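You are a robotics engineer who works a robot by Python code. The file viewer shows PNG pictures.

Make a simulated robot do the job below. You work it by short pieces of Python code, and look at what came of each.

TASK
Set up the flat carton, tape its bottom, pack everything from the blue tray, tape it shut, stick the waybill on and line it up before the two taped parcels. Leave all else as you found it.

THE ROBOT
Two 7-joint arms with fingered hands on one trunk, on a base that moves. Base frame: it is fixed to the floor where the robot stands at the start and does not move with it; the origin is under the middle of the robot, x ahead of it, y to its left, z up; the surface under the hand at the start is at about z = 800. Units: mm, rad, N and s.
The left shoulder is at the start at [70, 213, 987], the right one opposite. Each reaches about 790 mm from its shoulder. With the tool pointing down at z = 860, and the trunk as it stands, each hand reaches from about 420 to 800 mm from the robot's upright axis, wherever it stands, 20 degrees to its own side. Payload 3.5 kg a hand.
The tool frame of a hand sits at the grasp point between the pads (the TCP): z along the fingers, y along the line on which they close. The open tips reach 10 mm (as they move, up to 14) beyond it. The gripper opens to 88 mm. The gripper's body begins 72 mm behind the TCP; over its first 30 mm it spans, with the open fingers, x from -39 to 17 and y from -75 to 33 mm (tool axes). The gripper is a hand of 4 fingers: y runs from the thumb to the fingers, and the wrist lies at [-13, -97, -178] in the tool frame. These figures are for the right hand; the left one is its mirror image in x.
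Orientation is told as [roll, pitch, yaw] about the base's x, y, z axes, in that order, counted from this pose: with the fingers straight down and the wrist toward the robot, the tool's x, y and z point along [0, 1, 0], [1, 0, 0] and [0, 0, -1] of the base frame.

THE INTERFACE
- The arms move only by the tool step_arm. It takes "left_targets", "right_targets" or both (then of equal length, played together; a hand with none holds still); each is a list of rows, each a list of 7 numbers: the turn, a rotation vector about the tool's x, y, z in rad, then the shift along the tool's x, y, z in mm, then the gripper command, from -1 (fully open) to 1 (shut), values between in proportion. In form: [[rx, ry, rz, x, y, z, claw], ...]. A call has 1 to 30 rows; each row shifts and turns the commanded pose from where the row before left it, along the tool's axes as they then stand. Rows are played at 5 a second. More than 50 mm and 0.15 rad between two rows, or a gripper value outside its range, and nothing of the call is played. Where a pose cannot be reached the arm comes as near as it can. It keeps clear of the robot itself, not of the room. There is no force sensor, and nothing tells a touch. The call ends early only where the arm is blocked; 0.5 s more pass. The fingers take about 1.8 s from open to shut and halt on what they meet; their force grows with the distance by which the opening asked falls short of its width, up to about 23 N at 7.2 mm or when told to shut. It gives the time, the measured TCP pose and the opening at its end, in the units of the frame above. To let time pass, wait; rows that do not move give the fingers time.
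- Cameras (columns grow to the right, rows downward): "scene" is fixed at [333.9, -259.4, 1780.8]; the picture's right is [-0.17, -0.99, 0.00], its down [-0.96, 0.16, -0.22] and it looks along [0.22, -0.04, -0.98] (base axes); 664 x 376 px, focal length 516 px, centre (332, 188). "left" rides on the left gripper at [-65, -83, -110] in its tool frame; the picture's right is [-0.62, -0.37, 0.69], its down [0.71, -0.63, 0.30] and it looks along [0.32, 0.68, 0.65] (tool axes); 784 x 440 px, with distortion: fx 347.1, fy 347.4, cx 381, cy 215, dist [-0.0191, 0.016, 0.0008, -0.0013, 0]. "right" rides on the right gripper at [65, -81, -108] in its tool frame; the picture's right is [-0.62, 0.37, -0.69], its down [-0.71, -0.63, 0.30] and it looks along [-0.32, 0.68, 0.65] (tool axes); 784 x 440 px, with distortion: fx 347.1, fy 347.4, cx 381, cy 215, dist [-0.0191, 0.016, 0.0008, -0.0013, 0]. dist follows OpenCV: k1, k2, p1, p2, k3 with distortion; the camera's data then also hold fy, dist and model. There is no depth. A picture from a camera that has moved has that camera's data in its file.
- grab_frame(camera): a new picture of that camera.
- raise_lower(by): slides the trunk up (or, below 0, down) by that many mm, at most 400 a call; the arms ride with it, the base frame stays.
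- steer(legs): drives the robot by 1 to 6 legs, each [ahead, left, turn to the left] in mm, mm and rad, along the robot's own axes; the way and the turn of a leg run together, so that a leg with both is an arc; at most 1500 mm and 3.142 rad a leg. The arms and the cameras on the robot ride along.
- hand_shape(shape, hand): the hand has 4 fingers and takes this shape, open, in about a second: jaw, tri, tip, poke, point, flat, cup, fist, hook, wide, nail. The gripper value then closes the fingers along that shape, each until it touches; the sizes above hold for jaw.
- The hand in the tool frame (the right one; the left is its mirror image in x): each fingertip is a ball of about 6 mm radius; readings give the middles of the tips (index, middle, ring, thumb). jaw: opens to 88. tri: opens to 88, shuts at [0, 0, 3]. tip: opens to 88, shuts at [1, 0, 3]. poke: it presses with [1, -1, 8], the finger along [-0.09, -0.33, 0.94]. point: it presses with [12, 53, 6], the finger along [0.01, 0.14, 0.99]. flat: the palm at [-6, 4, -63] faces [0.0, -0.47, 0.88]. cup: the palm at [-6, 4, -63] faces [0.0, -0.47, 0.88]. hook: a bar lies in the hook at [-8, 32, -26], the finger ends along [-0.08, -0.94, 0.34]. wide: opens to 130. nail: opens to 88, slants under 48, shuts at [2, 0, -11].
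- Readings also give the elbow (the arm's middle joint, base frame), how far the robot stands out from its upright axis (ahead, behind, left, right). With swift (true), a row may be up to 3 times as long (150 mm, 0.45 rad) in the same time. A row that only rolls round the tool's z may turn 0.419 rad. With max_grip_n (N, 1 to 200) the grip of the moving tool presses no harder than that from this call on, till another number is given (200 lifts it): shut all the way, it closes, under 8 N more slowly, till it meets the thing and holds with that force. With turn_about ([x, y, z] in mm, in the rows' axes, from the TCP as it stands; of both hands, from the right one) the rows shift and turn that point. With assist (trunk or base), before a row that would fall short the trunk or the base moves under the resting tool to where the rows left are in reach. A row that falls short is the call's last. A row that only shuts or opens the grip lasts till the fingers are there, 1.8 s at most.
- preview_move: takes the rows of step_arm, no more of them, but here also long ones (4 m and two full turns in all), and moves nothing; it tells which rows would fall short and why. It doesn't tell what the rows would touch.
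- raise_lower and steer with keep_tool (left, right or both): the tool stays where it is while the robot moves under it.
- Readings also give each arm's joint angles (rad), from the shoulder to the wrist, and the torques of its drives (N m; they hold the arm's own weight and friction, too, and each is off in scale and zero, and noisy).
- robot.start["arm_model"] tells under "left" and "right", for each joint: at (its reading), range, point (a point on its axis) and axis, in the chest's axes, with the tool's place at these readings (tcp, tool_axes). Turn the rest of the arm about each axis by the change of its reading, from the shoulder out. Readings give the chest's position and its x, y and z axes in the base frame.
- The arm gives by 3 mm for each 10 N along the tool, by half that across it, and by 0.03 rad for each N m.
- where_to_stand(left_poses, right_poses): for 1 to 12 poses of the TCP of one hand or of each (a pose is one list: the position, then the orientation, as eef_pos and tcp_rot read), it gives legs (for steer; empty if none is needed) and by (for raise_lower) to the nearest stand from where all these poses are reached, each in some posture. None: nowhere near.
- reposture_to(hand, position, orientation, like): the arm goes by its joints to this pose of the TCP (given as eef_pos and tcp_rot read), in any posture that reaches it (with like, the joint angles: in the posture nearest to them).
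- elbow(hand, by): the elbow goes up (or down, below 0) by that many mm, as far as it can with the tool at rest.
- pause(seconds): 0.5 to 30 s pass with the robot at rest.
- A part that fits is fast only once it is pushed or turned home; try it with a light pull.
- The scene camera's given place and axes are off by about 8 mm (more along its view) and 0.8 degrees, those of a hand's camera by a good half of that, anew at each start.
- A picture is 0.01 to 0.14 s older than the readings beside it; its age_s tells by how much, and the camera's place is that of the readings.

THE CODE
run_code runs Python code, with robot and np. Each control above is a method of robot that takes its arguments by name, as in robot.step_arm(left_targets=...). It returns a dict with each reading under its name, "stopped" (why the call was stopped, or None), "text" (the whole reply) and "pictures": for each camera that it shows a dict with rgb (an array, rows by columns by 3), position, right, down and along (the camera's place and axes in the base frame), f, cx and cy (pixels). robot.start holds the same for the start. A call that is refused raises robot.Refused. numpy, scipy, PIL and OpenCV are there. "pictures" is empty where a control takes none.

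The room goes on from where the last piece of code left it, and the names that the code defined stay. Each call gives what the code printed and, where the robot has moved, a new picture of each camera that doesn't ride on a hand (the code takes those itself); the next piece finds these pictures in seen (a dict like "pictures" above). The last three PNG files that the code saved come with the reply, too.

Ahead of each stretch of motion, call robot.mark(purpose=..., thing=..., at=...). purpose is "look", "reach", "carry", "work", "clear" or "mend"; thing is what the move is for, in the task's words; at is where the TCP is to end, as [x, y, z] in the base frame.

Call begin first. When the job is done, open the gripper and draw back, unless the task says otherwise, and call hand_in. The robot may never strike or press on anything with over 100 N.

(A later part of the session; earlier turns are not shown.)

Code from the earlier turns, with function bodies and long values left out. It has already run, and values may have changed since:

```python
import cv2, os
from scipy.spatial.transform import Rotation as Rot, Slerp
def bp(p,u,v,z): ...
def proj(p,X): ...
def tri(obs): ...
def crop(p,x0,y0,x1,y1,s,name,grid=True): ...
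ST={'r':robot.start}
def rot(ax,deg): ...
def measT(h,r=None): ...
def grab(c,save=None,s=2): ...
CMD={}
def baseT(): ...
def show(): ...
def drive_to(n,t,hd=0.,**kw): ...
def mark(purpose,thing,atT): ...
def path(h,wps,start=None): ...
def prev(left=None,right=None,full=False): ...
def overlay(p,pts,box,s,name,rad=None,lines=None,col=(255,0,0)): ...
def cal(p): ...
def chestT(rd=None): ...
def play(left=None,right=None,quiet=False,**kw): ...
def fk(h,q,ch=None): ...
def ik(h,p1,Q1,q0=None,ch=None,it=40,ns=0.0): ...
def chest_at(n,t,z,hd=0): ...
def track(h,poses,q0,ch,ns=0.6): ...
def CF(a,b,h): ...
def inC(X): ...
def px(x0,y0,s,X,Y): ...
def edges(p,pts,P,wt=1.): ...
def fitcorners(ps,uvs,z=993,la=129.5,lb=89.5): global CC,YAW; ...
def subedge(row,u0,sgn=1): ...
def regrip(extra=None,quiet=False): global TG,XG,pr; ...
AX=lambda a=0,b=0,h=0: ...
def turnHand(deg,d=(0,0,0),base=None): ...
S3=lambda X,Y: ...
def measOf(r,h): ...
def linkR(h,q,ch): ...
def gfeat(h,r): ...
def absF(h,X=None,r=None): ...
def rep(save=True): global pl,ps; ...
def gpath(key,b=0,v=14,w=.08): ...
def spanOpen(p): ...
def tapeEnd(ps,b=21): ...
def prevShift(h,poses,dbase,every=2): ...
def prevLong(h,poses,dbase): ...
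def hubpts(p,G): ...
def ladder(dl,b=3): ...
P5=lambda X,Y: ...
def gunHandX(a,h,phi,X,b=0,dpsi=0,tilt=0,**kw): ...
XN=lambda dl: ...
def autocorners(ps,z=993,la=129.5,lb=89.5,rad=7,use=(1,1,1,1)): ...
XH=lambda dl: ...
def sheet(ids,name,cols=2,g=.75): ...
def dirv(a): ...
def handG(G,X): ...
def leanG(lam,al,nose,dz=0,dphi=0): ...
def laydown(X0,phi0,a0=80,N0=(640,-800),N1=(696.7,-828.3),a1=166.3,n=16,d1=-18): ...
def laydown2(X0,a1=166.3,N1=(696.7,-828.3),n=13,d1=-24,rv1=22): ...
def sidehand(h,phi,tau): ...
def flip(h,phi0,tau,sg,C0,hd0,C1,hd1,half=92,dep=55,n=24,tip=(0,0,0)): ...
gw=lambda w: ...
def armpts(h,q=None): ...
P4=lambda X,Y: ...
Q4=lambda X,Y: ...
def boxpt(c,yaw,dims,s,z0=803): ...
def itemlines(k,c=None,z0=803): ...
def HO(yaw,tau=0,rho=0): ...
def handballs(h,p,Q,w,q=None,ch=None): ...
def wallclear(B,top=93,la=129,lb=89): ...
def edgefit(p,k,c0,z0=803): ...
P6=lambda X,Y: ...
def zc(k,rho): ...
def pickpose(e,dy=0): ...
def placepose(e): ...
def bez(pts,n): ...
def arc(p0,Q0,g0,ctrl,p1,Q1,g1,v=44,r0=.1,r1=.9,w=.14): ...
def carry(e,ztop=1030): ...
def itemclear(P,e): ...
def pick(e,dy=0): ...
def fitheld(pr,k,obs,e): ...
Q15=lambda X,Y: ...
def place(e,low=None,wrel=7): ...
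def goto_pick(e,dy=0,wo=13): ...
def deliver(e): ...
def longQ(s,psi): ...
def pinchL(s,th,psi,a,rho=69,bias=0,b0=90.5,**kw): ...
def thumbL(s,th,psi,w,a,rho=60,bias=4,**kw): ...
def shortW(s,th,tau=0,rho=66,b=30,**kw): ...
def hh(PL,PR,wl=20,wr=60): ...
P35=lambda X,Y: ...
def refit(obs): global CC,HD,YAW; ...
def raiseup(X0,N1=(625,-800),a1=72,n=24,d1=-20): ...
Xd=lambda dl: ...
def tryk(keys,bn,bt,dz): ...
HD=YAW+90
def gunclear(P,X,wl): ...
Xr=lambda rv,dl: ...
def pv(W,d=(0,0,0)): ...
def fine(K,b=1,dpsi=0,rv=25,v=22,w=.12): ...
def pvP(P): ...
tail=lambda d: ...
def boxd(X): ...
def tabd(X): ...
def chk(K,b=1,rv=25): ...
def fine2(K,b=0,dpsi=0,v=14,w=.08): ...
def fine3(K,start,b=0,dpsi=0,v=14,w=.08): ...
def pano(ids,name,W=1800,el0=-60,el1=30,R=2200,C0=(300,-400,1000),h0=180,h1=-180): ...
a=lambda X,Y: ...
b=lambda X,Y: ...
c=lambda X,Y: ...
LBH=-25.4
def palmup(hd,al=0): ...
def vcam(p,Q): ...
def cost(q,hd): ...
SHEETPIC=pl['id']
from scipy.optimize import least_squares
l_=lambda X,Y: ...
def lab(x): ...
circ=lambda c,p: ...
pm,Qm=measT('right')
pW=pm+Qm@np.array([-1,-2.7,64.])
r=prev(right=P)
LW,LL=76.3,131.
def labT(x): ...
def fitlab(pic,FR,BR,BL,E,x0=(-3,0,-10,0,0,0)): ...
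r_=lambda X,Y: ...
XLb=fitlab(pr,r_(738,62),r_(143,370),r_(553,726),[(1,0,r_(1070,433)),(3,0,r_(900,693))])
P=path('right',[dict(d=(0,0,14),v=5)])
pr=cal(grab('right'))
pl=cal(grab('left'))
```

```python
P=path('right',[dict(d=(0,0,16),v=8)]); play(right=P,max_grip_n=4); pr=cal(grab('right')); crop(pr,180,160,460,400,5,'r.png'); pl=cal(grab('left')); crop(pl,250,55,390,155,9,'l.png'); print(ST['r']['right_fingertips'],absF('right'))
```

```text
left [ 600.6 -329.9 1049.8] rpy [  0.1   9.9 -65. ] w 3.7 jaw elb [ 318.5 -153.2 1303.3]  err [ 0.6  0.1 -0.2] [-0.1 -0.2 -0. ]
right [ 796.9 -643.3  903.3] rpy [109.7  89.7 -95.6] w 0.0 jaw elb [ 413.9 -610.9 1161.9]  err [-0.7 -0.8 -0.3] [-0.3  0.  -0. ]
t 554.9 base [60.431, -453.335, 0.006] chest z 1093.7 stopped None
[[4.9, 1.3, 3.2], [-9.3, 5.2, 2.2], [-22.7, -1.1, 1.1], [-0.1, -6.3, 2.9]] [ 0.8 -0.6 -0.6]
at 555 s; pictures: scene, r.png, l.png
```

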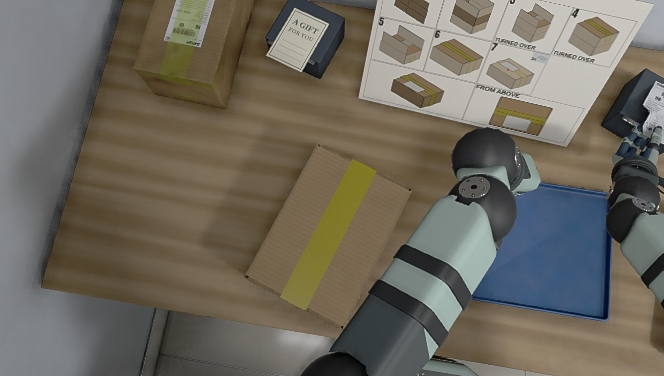

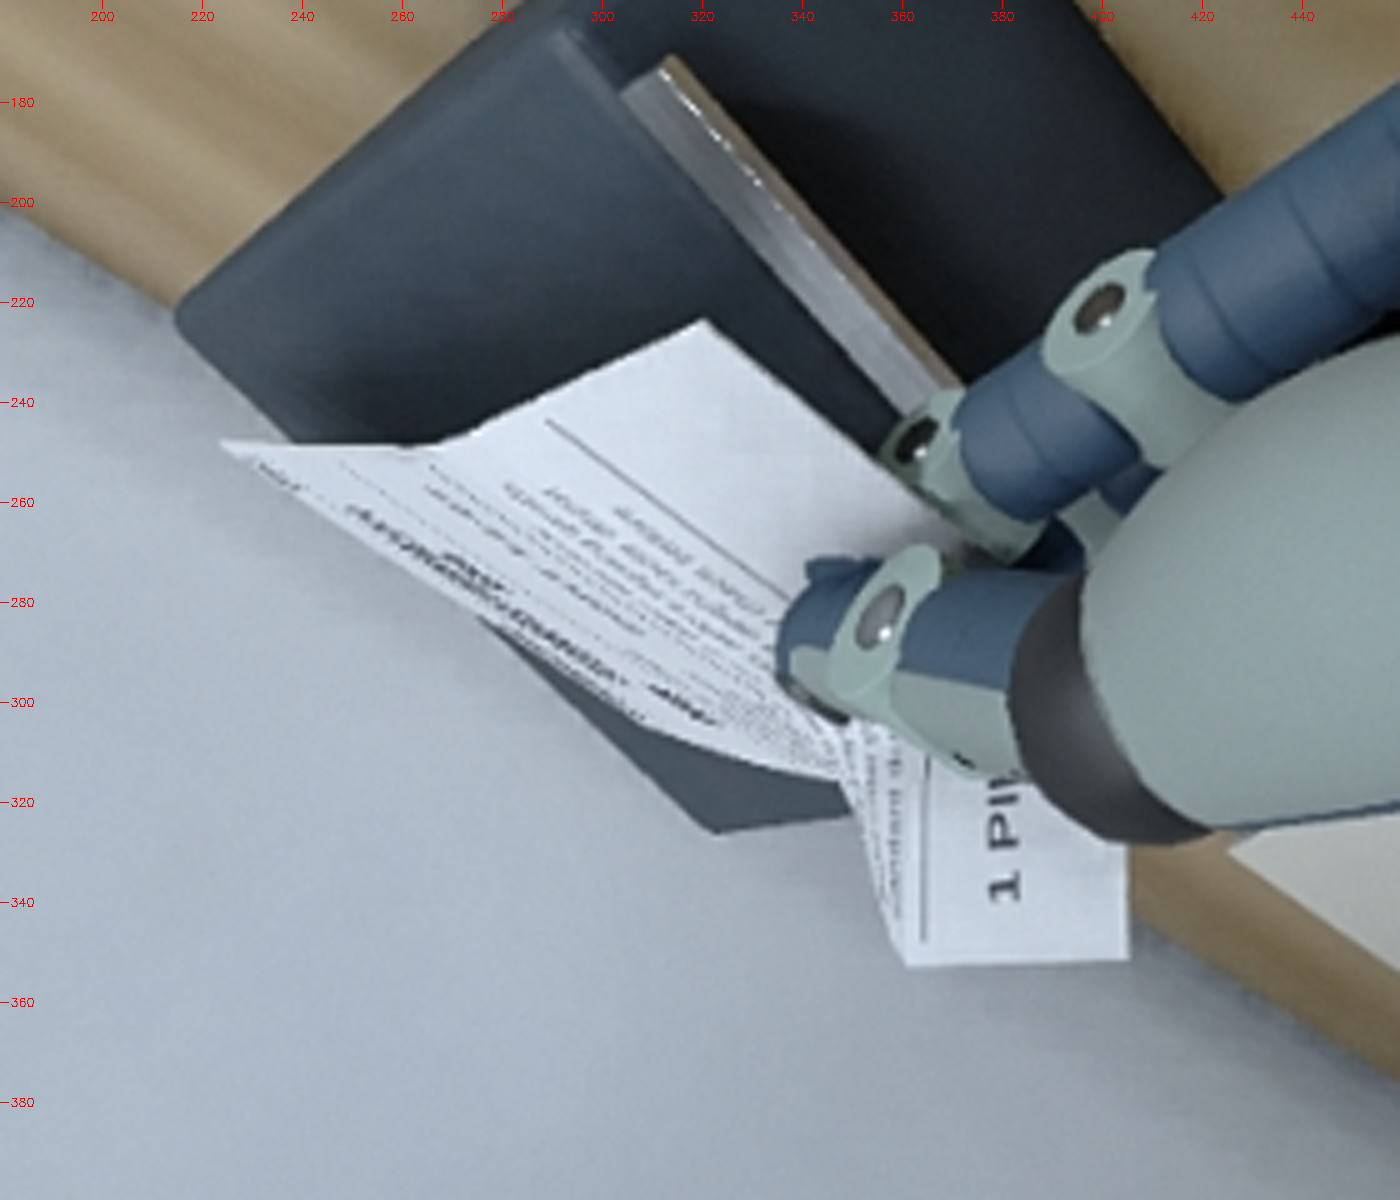

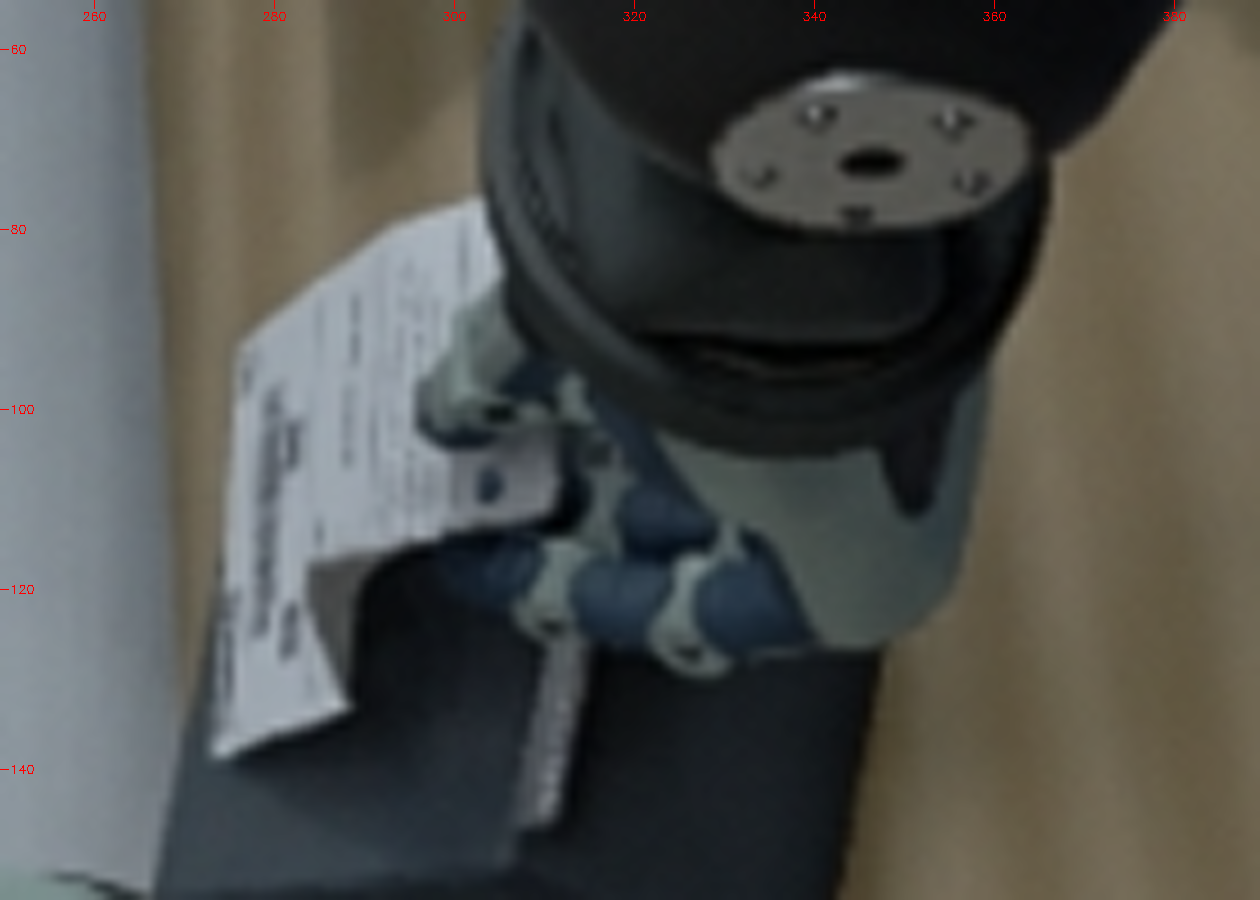

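```python
qr=np.array(ST['r']['right_joint angles']); ql=np.array(ST['r']['left_joint angles'])
for n_,t_ in [(0,-130),(-30,-130),(30,-130),(0,-170)]:
    ch=chest_at(n_+4,t_-4,1093); dB=np.array([n_,t_,0])-np.array([*baseT()[:2],0])
    st=(CMD['right'][0]+dB,CMD['right'][1],1)
    P=path('right',[dict(d=(-30,14,70)),dict(p=CF(-50,47,110),R=palmup(HD,8)),dict(p=CF(-48,47,35),R=palmup(HD,15)),dict(p=CF(-110,47,45))],start=st); o=track('right',P,qr,ch)
    st=(CMD['left'][0]+dB,CMD['left'][1],1)
    PL_=path('left',[dict(p=CF(50,30,80),R=HO(-65,10)),dict(p=CF(50,47,8)),dict(p=CF(-50,47,8))],start=st); o2=track('left',PL_,ql,ch)
    print(n_,t_,'R',len(P),o[1:],o[0][-4].round(1),'L',o2[1:])
print(hh([PL_[-4]],[P[-3]],4,0))
```

```text
0 -130 R 14 (0.043870376113496846, np.float64(0.014013635294169657), (13, 2)) [ 2.5 -0.3  1.1  1.9  1.1 -0.1 -2.3] L (0.0021790734868900176, np.float64(0.425829127079103), (5, 2))
-30 -130 R 13 (0.04215870389354034, np.float64(0.03825654599117784), (12, 2)) [ 2.4 -0.3  1.   1.8  1.1 -0.1 -2.4] L (0.008820953300428376, np.float64(0.36275740536358403), (6, 2))
30 -130 R 15 (0.07744942721956491, np.float64(0.0), (14, 2)) [ 2.5 -0.3  1.1  2.   1.1 -0.2 -2.2] L (2.97893829899383e-12, np.float64(0.47484078231514926), (5, 2))
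0 -170 R 15 (4.866269267820584, np.float64(0.0), (10, 2)) [ 2.4 -0.4  1.1  1.7  1.2 -0.2 -2.4] L (3.566614836586616e-12, np.float64(0.5248471456265581), (5, 2))
32.62800939185935
at 555 s; pictures: none, as the robot has not moved
```

```python
print({k:v for k,v in ST['r'].items() if 'stands' in k or 'out' in k})
def carryQ(h,phi,tau): return rot('z',HD)@sidehand(h,phi,tau)
for n_,t_ in [(-20,-60),(0,-80),(-40,-90),(20,-50)]:
    ch=chest_at(n_+4,t_-4,1093); dB=np.array([n_,t_,0])-np.array([*baseT()[:2],0])
    st=(CMD['right'][0]+dB,CMD['right'][1],1)
    P=path('right',[dict(d=(-30,14,70)),dict(p=CF(-50,47,110),R=palmup(HD,8)),dict(p=CF(-48,47,35),R=palmup(HD,15)),dict(p=CF(-100,47,45))],start=st); o=track('right',P,qr,ch)
    st=(CMD['left'][0]+dB,CMD['left'][1],1)
    PL_=path('left',[dict(p=CF(50,30,80),R=HO(-65,10)),dict(p=CF(50,47,8)),dict(p=CF(-50,47,8))],start=st); o2=track('left',PL_,ql,ch)
    print(n_,t_,'R',len(P),np.round(o[1:3],2),o[3],'L',np.round(o2[1:3],2),'elbow t',max(fk('left',q,ch)[2][3][1] for q in o2[0]).round())
    for phi,tau in [(0,3),(30,3),(0,25)]:
        for h,q in (('left',o2[0][-1]),('right',o[0][-1])):
            s=1 if h=='right' else -1; q2,e,P_=ik(h,CF(0,s*97,-45),carryQ(h,phi,tau),q,ch,it=80,ns=.6); print('    carry',phi,tau,h,round(e),q2.round(1),'wrist',P_[5].round(),'j5',P_[4].round(),'elb',P_[3].round())
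```

```text
{"right joints allow a turn about the tool's z of": [3.142, -0.349], 'stands out': [757.0, 265.0, 377.0, 273.0]}
-20 -60 R 13 [0.  0.2] (1, 2) L [0.  0.2] elbow t 218.0
    carry 0 3 left 60 [ 1.   0.2  2.   0.3  0.  -1.9 -1.9] wrist [568. 162. 807.] j5 [504. 162. 842.] elb [315. 134. 958.]
    carry 0 3 right 0 [ 0.6  0.6  2.1  1.  -0.9 -1.3 -1.5] wrist [ 457. -372.  771.] j5 [ 387. -365.  756.] elb [ 207. -413.  881.]
    carry 30 3 left 29 [ 1.   0.2  2.   0.3  0.  -1.7 -1.4] wrist [560. 174. 793.] j5 [497. 173. 829.] elb [311. 147. 948.]
    carry 30 3 right 105 [ 0.9  0.2 -2.6  0.   1.5 -0.2 -3. ] wrist [ 477. -346.  784.] j5 [ 435. -403.  769.] elb [ 282. -362.  926.]
    carry 0 25 left 41 [ 1.2  0.2  1.6  0.3  0.  -1.8 -1.9] wrist [595. 178. 864.] j5 [528. 176. 892.] elb [326. 141. 979.]
    carry 0 25 right 0 [ 1.   0.9  1.5  1.4 -0.7 -0.9 -1.7] wrist [ 451. -391.  846.] j5 [ 384. -419.  842.] elb [ 222. -490.  978.]
0 -80 R 13 [0.  0.2] (12, 2) L [0.  0.3] elbow t 202.0
    carry 0 3 left 44 [ 1.   0.1  2.   0.1  0.  -2.  -1.9] wrist [583. 160. 800.] j5 [519. 168. 831.] elb [323. 164. 939.]
    carry 0 3 right 0 [ 0.6  0.6  1.9  1.1 -1.  -1.2 -1.5] wrist [ 457. -372.  771.] j5 [ 388. -372.  750.] elb [ 225. -442.  885.]
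    carry 30 3 left 14 [ 1.   0.2  2.   0.3  0.  -1.7 -1.4] wrist [573. 173. 785.] j5 [511. 169. 823.] elb [330. 130. 947.]
    carry 30 3 right 115 [ 0.9  0.1 -0.5  0.   1.5  2.  -3. ] wrist [ 494. -399.  788.] j5 [ 468. -336.  763.] elb [ 284. -331.  889.]
    carry 0 25 left 25 [ 1.1  0.2  1.6  0.3  0.  -1.9 -1.9] wrist [610. 177. 857.] j5 [544. 173. 886.] elb [344. 130. 976.]
    carry 0 25 right 0 [ 1.   0.9  1.3  1.5 -0.7 -0.8 -1.7] wrist [ 451. -391.  846.] j5 [ 388. -425.  843.] elb [ 242. -515.  986.]
-40 -90 R 13 [0.  0.2] (12, 2) L [0.  0.2] elbow t 189.0
    carry 0 3 left 78 [ 1.   0.2  2.   0.4  0.  -1.9 -1.8] wrist [553. 159. 816.] j5 [488. 158. 848.] elb [296. 129. 958.]
    carry 0 3 right 0 [ 0.6  0.5  2.1  0.9 -0.7 -1.3 -1.6] wrist [ 457. -372.  771.] j5 [ 385. -371.  763.] elb [ 203. -423.  881.]
    carry 30 3 left 47 [ 1.   0.1  2.   0.1  0.  -1.8 -1.4] wrist [544. 172. 804.] j5 [479. 177. 835.] elb [282. 166. 941.]
    carry 30 3 right 87 [ 0.9  0.2 -2.6  0.   1.5 -0.1 -3. ] wrist [ 465. -354.  791.] j5 [ 425. -411.  773.] elb [ 267. -379.  928.]
    carry 0 25 left 59 [ 1.2  0.2  1.6  0.1  0.  -1.9 -1.9] wrist [575. 175. 872.] j5 [508. 183. 898.] elb [301. 176. 981.]
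    carry 0 25 right 0 [ 1.   0.8  1.5  1.3 -0.6 -0.9 -1.7] wrist [ 451. -391.  846.] j5 [ 385. -421.  845.] elb [ 217. -501.  967.]
20 -50 R 13 [0.  0.2] (1, 2) L [0.  0.2] elbow t 231.0
    carry 0 3 left 30 [ 1.   0.2  2.   0.4  0.  -1.9 -1.9] wrist [599. 161. 789.] j5 [536. 165. 825.] elb [348. 149. 945.]
    carry 0 3 right 0 [ 0.6  0.7  1.9  1.1 -1.2 -1.2 -1.4] wrist [ 457. -372.  771.] j5 [ 391. -368.  744.] elb [ 232. -429.  888.]
    carry 30 3 left 0 [ 0.9  0.1  2.1  0.3 -0.3 -1.7 -1.2] wrist [586. 174. 776.] j5 [516. 172. 793.] elb [331. 176. 918.]
    carry 30 3 right 118 [ 0.9  0.1 -0.5  0.   1.5  2.  -3. ] wrist [ 503. -393.  783.] j5 [ 480. -329.  756.] elb [ 298. -314.  886.]
    carry 0 25 left 7 [ 1.1  0.1  1.6  0.1  0.  -1.9 -2. ] wrist [629. 178. 849.] j5 [563. 189. 878.] elb [360. 192. 970.]
    carry 0 25 right 0 [ 1.1  1.   1.3  1.5 -0.8 -0.8 -1.7] wrist [ 451. -391.  846.] j5 [ 386. -423.  841.] elb [ 247. -500.  997.]
at 555 s; pictures: none, as the robot has not moved
```

```python
dB=np.array([10,-80,0])-np.array([*baseT()[:2],0])
P=path('right',[dict(d=(-8,4,35),v=18),dict(p=CF(-55,47,100)-dB,R=palmup(HD,5),v=35)]); print(len(P),hh([(*CMD['left'],1)],P,4,0)); r=prev(right=P)
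if 'every row is in reach' in r['text']:
    mark('carry','waybill to the carton',CF(-55,47,100)); play(right=P); r=drive_to(10,-80); print(r['stopped']); show(); pr=cal(grab('right','r.png')); pl=cal(grab('left','l.png')); print(ST['r']['right_fingertips'])
```

```text
12 119.31557209573967
every row is in reach
right fingertips at the last pose, as now bent (base frame): [[322.0, -651.0, 1002.0], [329.0, -639.0, 998.0], [337.0, -628.0, 1004.0], [325.0, -648.0, 1010.0]]
left [ 601.2 -328.7 1050.2] rpy [ -0.    9.9 -65. ] w 3.7 jaw elb [ 319.4 -154.5 1302.9]  err [1.2 1.3 0.2] [-0.1 -0.1  0. ]
right [ 515.2 -504.7 1002.8] rpy [  1.9  85.3 163.6] w 0.0 jaw elb [ 282.3 -571.7 1331.2]  err [ 0.2 -1.  -0.7] [-0.2 -0.3 -0.4]
t 558.0 base [60.431, -453.335, 0.006] chest z 1094.5 stopped None
None
left [ 550.2   37.9 1051.6] rpy [  0.1  10.1 -65. ] w 3.7 jaw elb [ 273.5  216.4 1301.6]  err [0. 0. 0.] [0. 0. 0.]
right [ 464.7 -137.4 1003.3] rpy [  0.   85.1 161.7] w 0.0 jaw elb [ 232.7 -202.2 1329.8]  err [0. 0. 0.] [0. 0. 0.]
t 560.6 base [5.334, -84.6, 0.009] chest z 1093.9 stopped None
[[4.8, 3.3, 3.1], [-8.5, 3.8, 1.8], [-22.7, -1.1, 1.1], [-0.4, -6.0, 2.2]]
at 561 s; pictures: scene, r.png, l.png
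```

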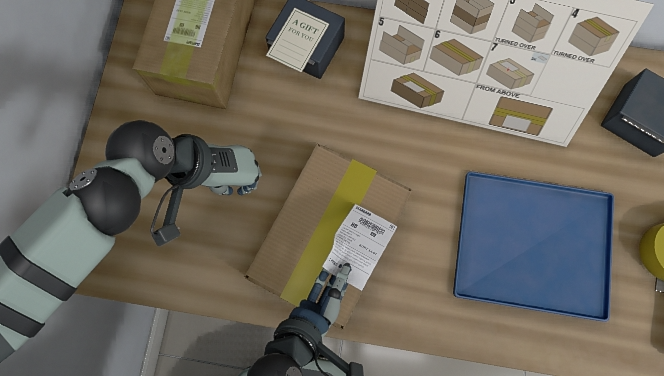

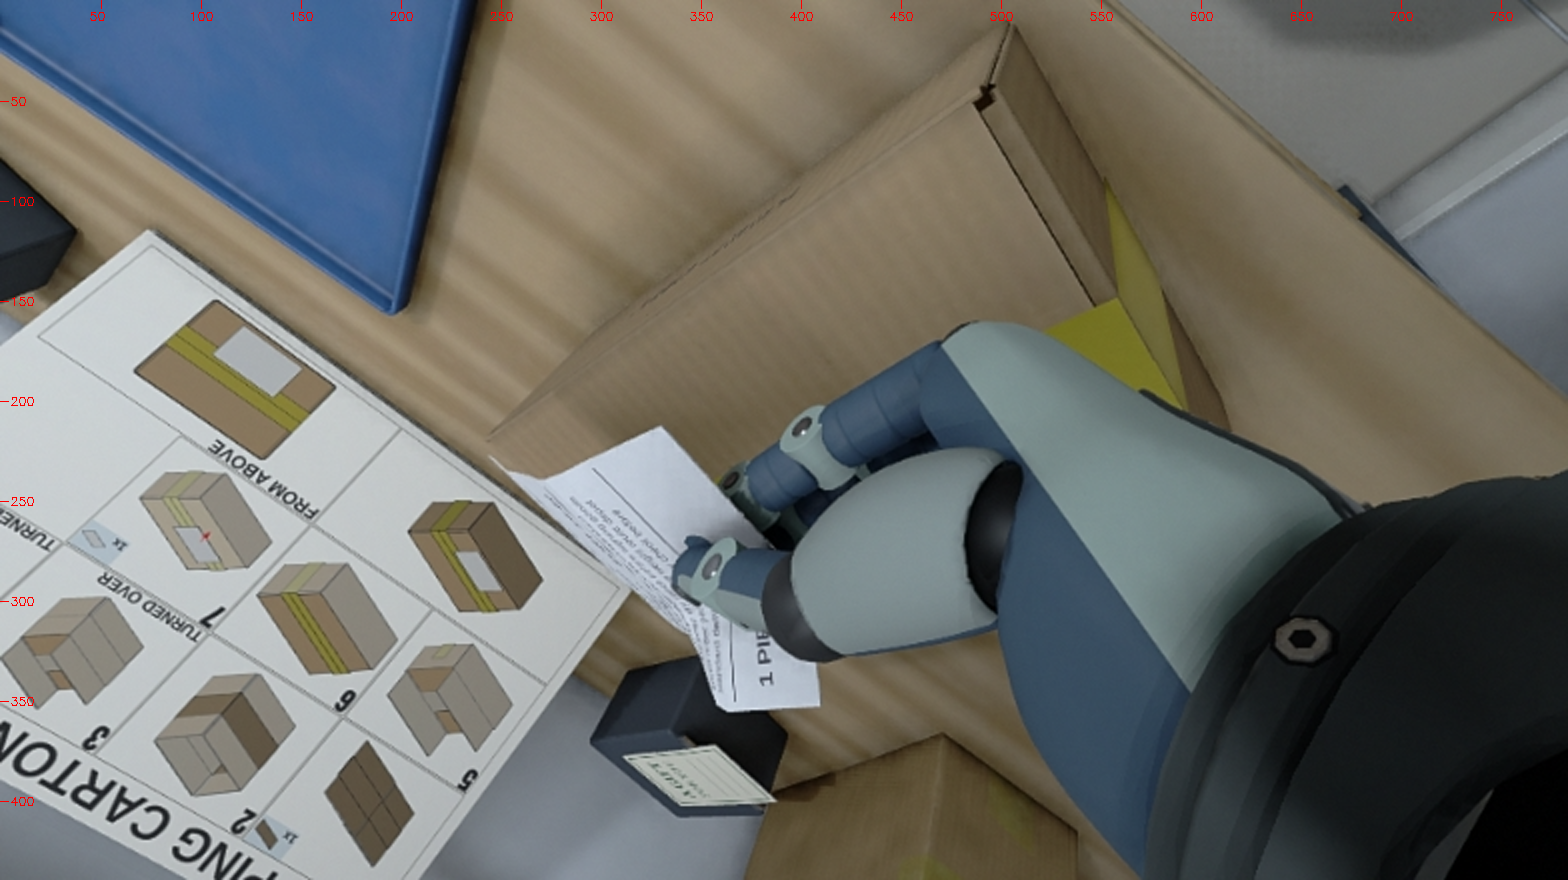

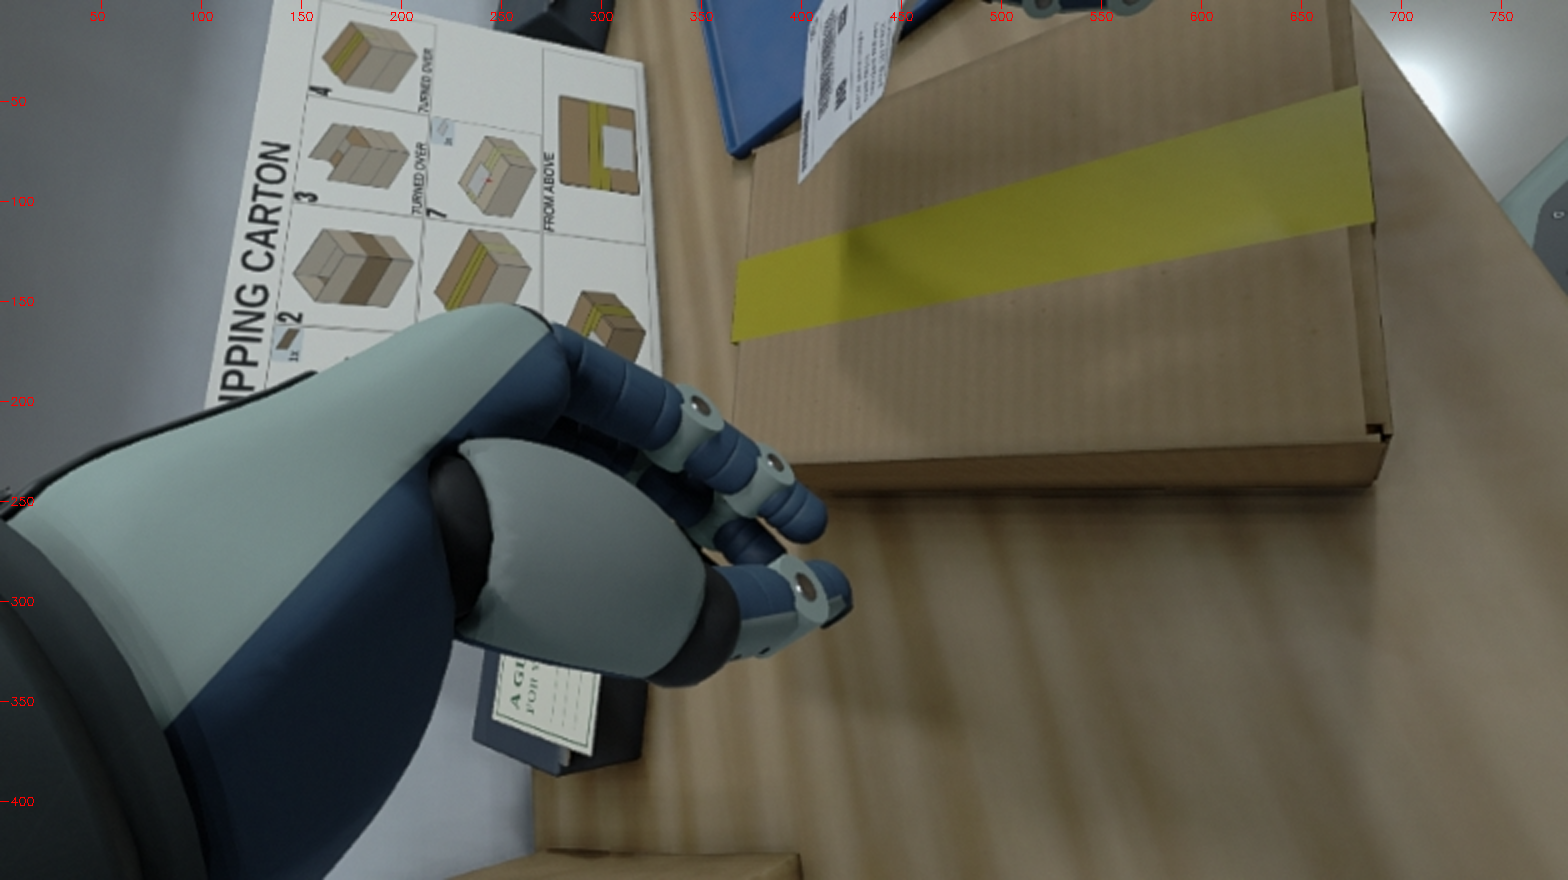

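```python
ims=[grab('scene')['rgb'].astype(float) for _ in range(6)]; ps=cal(grab('scene')); ps['rgb']=np.mean(ims,0).astype(np.uint8)
overlay(ps,None,(235,135,425,340),6,'s.png',lines=[[CF(132,92,0),CF(132,-92,0),CF(-132,-92,0),CF(-132,92,0),CF(132,92,0)],[CF(132,0,0),CF(-132,0,0)]])
crop(cal(SHEETPIC),505,25,700,170,7,'b.png'); crop(pr,230,200,430,370,6,'r.png')
```

```text
at 561 s; pictures: s.png, b.png, r.png
```

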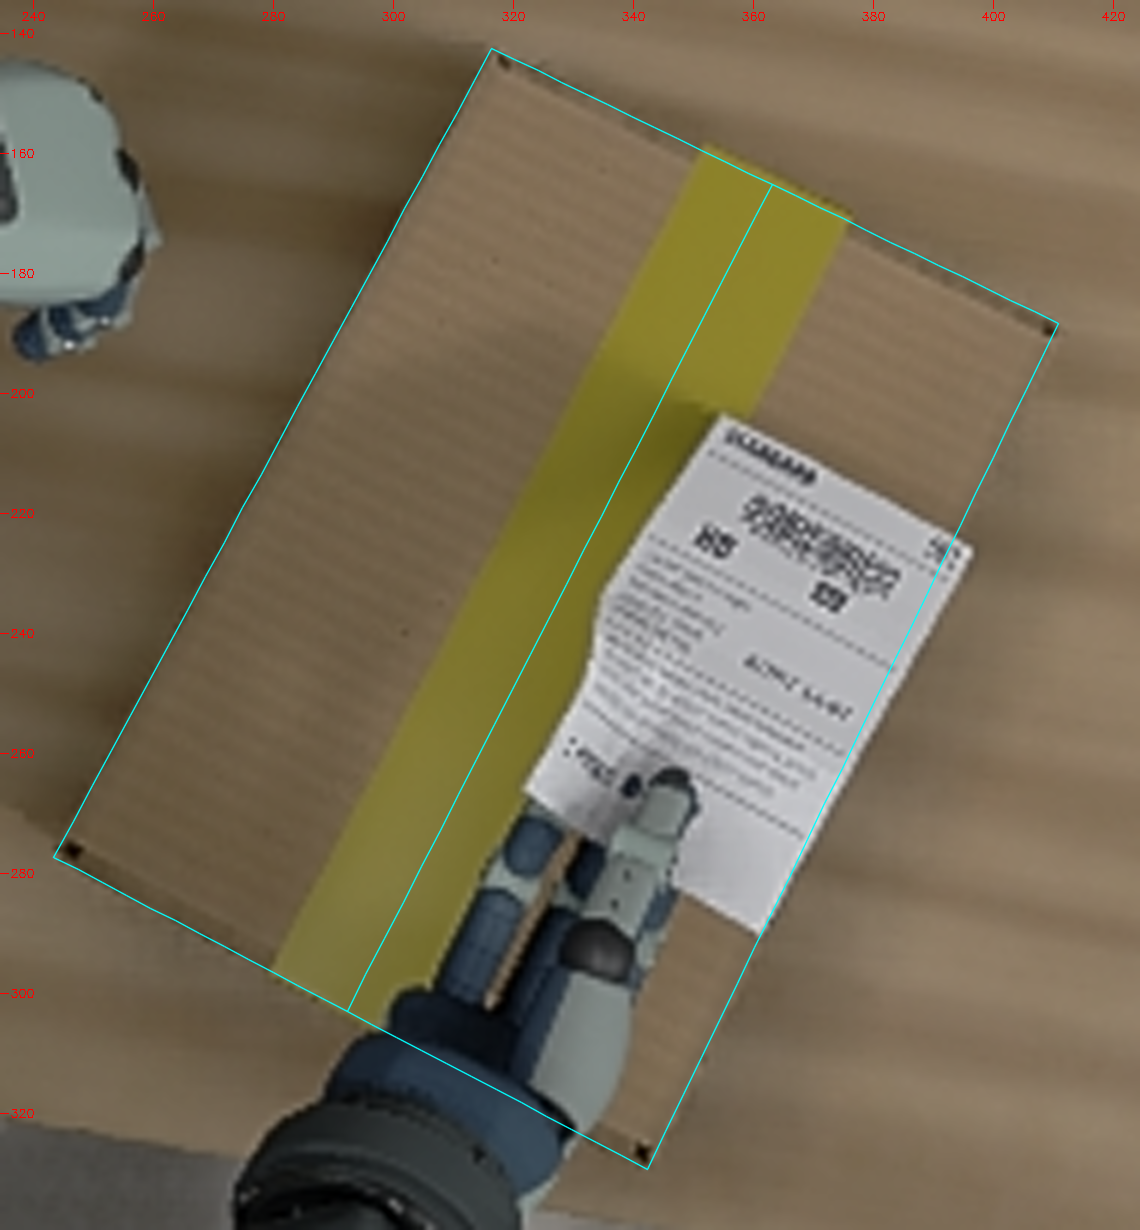

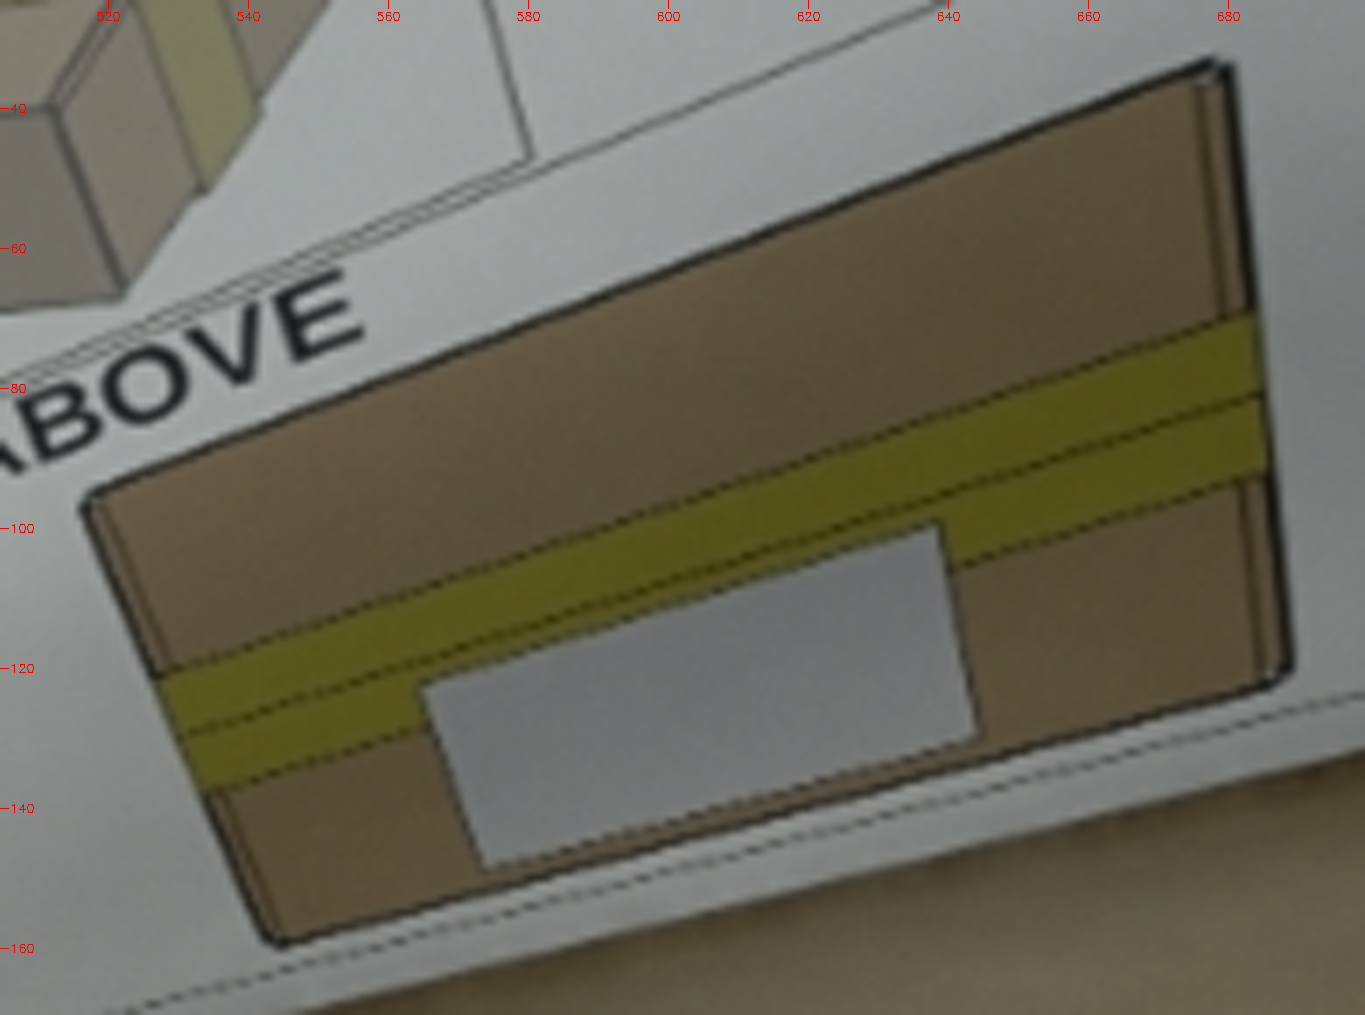

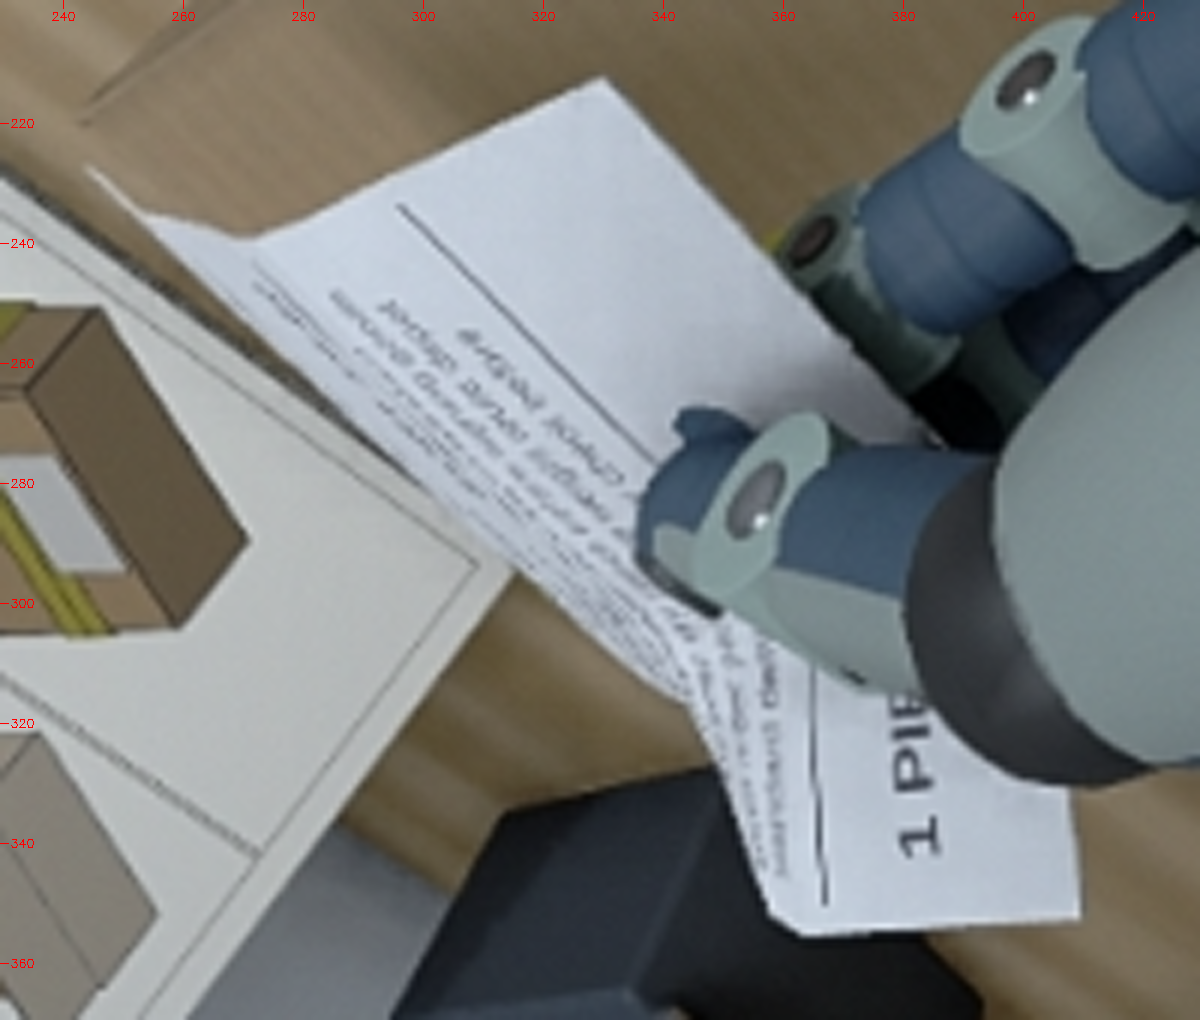

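```python
H_=cv2.getPerspectiveTransform(np.float32([(80,498),(1230,55),(1294,676),(268,950)]),np.float32([(-132,-92),(132,-92),(132,92),(-132,92)]))
print(cv2.perspectiveTransform(np.float32([[(418,685),(938,520),(980,738),(486,872),(178,738),(1262,393),(160,680),(205,795)]]),H_).round(1))
s_=lambda X,Y:px(235,135,6,X,Y); r_=lambda X,Y:px(230,200,6,X,Y)
for nm,ob in dict(BL=[(ps,*s_(722,411)),(pl,399,91.5)],BR=[(ps,*s_(975,550)),(pr,*r_(87,165))],FR=[(ps,*s_(762,936)),(pr,*r_(604,76))],FL=[(ps,*s_(522,790)),(pr,*r_(1081,916))]).items():
    X,e=tri(ob); print(nm,inC(X),np.round(e,1))
print('tcp',inC(measT('right')[0]))
# tape edges as seen by the three cameras
print([inC(bp(pl,u,v,903.5)) for u,v in [(369,130),(365.5,171),(680,42.5),(687,110.5)]],[inC(bp(pr,u,v,903.5)) for u,v in [(558,148),(492,48)]],[inC(bp(ps,*s_(*q),903.5)) for q in [(705,143),(852,214),(272,968),(378,1028)]])
```

```text
[[[ -65.3    8. ]
  [  63.3    7.8]
  [  63.3   84.2]
  [ -64.4   84.2]
  [-132.5   -0.3]
  [ 131.5    0.7]
  [-130.9  -22.9]
  [-131.6   23.8]]]
BL [52.9 20.8 53. ] [1.4 1.4]
BR [49.9 96.7 57.2] [0.1 0.1]
FR [-68.3  89.8 102.9] [0.6 0.6]
FL [-63.7  23.2 119.1] [1.4 1.4]
tcp [-52.6  53.7  99.8]
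[array([131.8,  25.5,   0. ]), array([131.9, -22.7,   0. ]), array([-134.4,   25.1,    0. ]), array([-134.6,  -22.5,    0. ])] [array([-130.7,   24.6,    0. ]), array([-127.7,   90.8,    0. ])] [array([134.4, -23. ,   0. ]), array([134.5,  24.7,   0. ]), array([-131.1,  -23.8,    0. ]), array([-132.1,    9.6,    0. ])]
at 561 s; pictures: none, as the robot has not moved
```

```python
HL=HD-0.4+3.3
Pr=[(CF(-40,48,54),palmup(HL,5),1),(CF(-44,48,37),palmup(HL,12),1),(CF(-48,48,22),palmup(HL,28),1)]
ch=chestT(); qr=np.array(ST['r']['right_joint angles']); ql=np.array(ST['r']['left_joint angles'])
Pp=path('right',[dict(p=p,R=Q) for p,Q,_ in Pr]+[dict(d=AX(-35,0,4))]); o=track('right',Pp,qr,ch); print(o[1:],o[0][-1].round(2),pvP(Pp))
RB=handballs('right',*Pr[-1][:2],6,o[0][-2],ch); res=[]
for yaw in (-110,-95,-80,-65):
  for tau in (-12,0,12):
    for rho in (-15,0,15):
        Q=HO(yaw,tau,rho); p=CF(42,47,9); PL_=path('left',[dict(p=p+[0,0,40],R=Q),dict(p=p)]); o2=track('left',PL_,ql,ch)
        LB_=handballs('left',p,Q,4,o2[0][-1],ch); cl=min(np.linalg.norm(c-d)-r-s for c,r in LB_ for d,s in RB)
        if o2[1]<1: res.append((round(cl),round(o2[2],2),yaw,tau,rho))
print(sorted(res)[::-1][:16])
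```

```text
(0.03545704432451541, np.float64(0.13867254583670358), (1, 2)) [ 2.4 -0.1  1.1  2.1  1.1 -0.1 -2.4] every row is in reach
[(70, np.float64(0.42), -95, -12, -15), (67, np.float64(0.3), -110, 0, 0), (66, np.float64(0.41), -110, -12, 0), (63, np.float64(0.24), -95, 0, -15), (57, np.float64(0.54), -95, -12, 0), (56, np.float64(0.54), -110, -12, 15), (56, np.float64(0.44), -110, 0, 15), (51, np.float64(0.39), -80, 0, -15), (51, np.float64(0.28), -65, 12, -15), (49, np.float64(0.55), -95, -12, 15), (48, np.float64(0.57), -80, -12, -15), (47, np.float64(0.18), -80, 12, -15), (44, np.float64(0.4), -95, 0, 0), (40, np.float64(0.23), -95, 12, 0), (38, np.float64(0.17), -110, 12, 0), (33, np.float64(0.49), -65, 0, -15)]
at 561 s; pictures: scene
```

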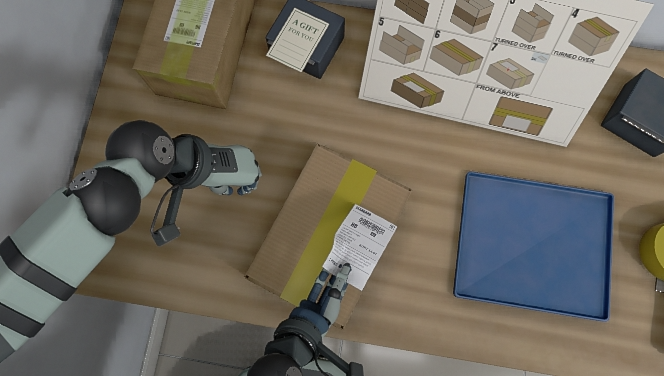

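```python
QLp=HO(-95,-12,0)
PR=path('right',[dict(p=Pr[0][0],R=Pr[0][1],v=10)]); PLh=path('left',[dict(p=CF(42,-45,70),R=QLp,v=25,w=.1)]); print(hh(PLh,PR,4,0)); r=prev(PLh,PR)
if 'every row is in reach' in r['text']:
    mark('carry','waybill onto the carton top',Pr[-1][0]); play(PLh,PR)
    def avg(c,n=5):
        ims=[grab(c)['rgb'].astype(float) for _ in range(n)]; p=cal(grab(c)); p['rgb']=np.mean(ims,0).astype(np.uint8); return p
    ps=avg('scene'); pr=cal(grab('right')); pl=cal(grab('left'))
    TL=[[CF(64,9,0),CF(64,85,0),CF(-64.5,85,0),CF(-64.5,9,0),CF(64,9,0)]]
    overlay(ps,None,(300,180,420,310),9,'s.png',lines=TL); overlay(pr,None,(230,170,430,370),5,'r.png',lines=TL); overlay(pl,None,(250,0,650,260),3,'l.png',lines=TL); print(inC(measT('right')[0]))
```

```text
88.79815620947043
every row is in reach
left fingertips at the last pose, as now bent (base frame): [[522.0, -265.0, 971.0], [535.0, -271.0, 972.0], [547.0, -277.0, 975.0], [533.0, -252.0, 968.0]]
right fingertips at the last pose, as now bent (base frame): [[408.0, -289.0, 953.0], [415.0, -277.0, 952.0], [422.0, -265.0, 957.0], [410.0, -284.0, 962.0]]
left [586.4 -71.1 971.3] rpy [  0.4 -12.  -94.9] w 3.7 jaw elb [ 350.   190.6 1195.7]  err [ 1.3  1.5 -2.2] [-0.1 -0.4  0.1]
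right [ 478.9 -132.4  953.9] rpy [ -0.8  84.9 164.5] w 0.0 jaw elb [ 272.  -197.  1292.4]  err [ 0.5  3.5 -3.6] [0.1 0.1 0.3]
t 563.1 base [5.301, -84.506, 0.009] chest z 1093.1 stopped None
[-40.6  44.5  50.4]
at 563 s; pictures: scene, s.png, r.png, l.png
```

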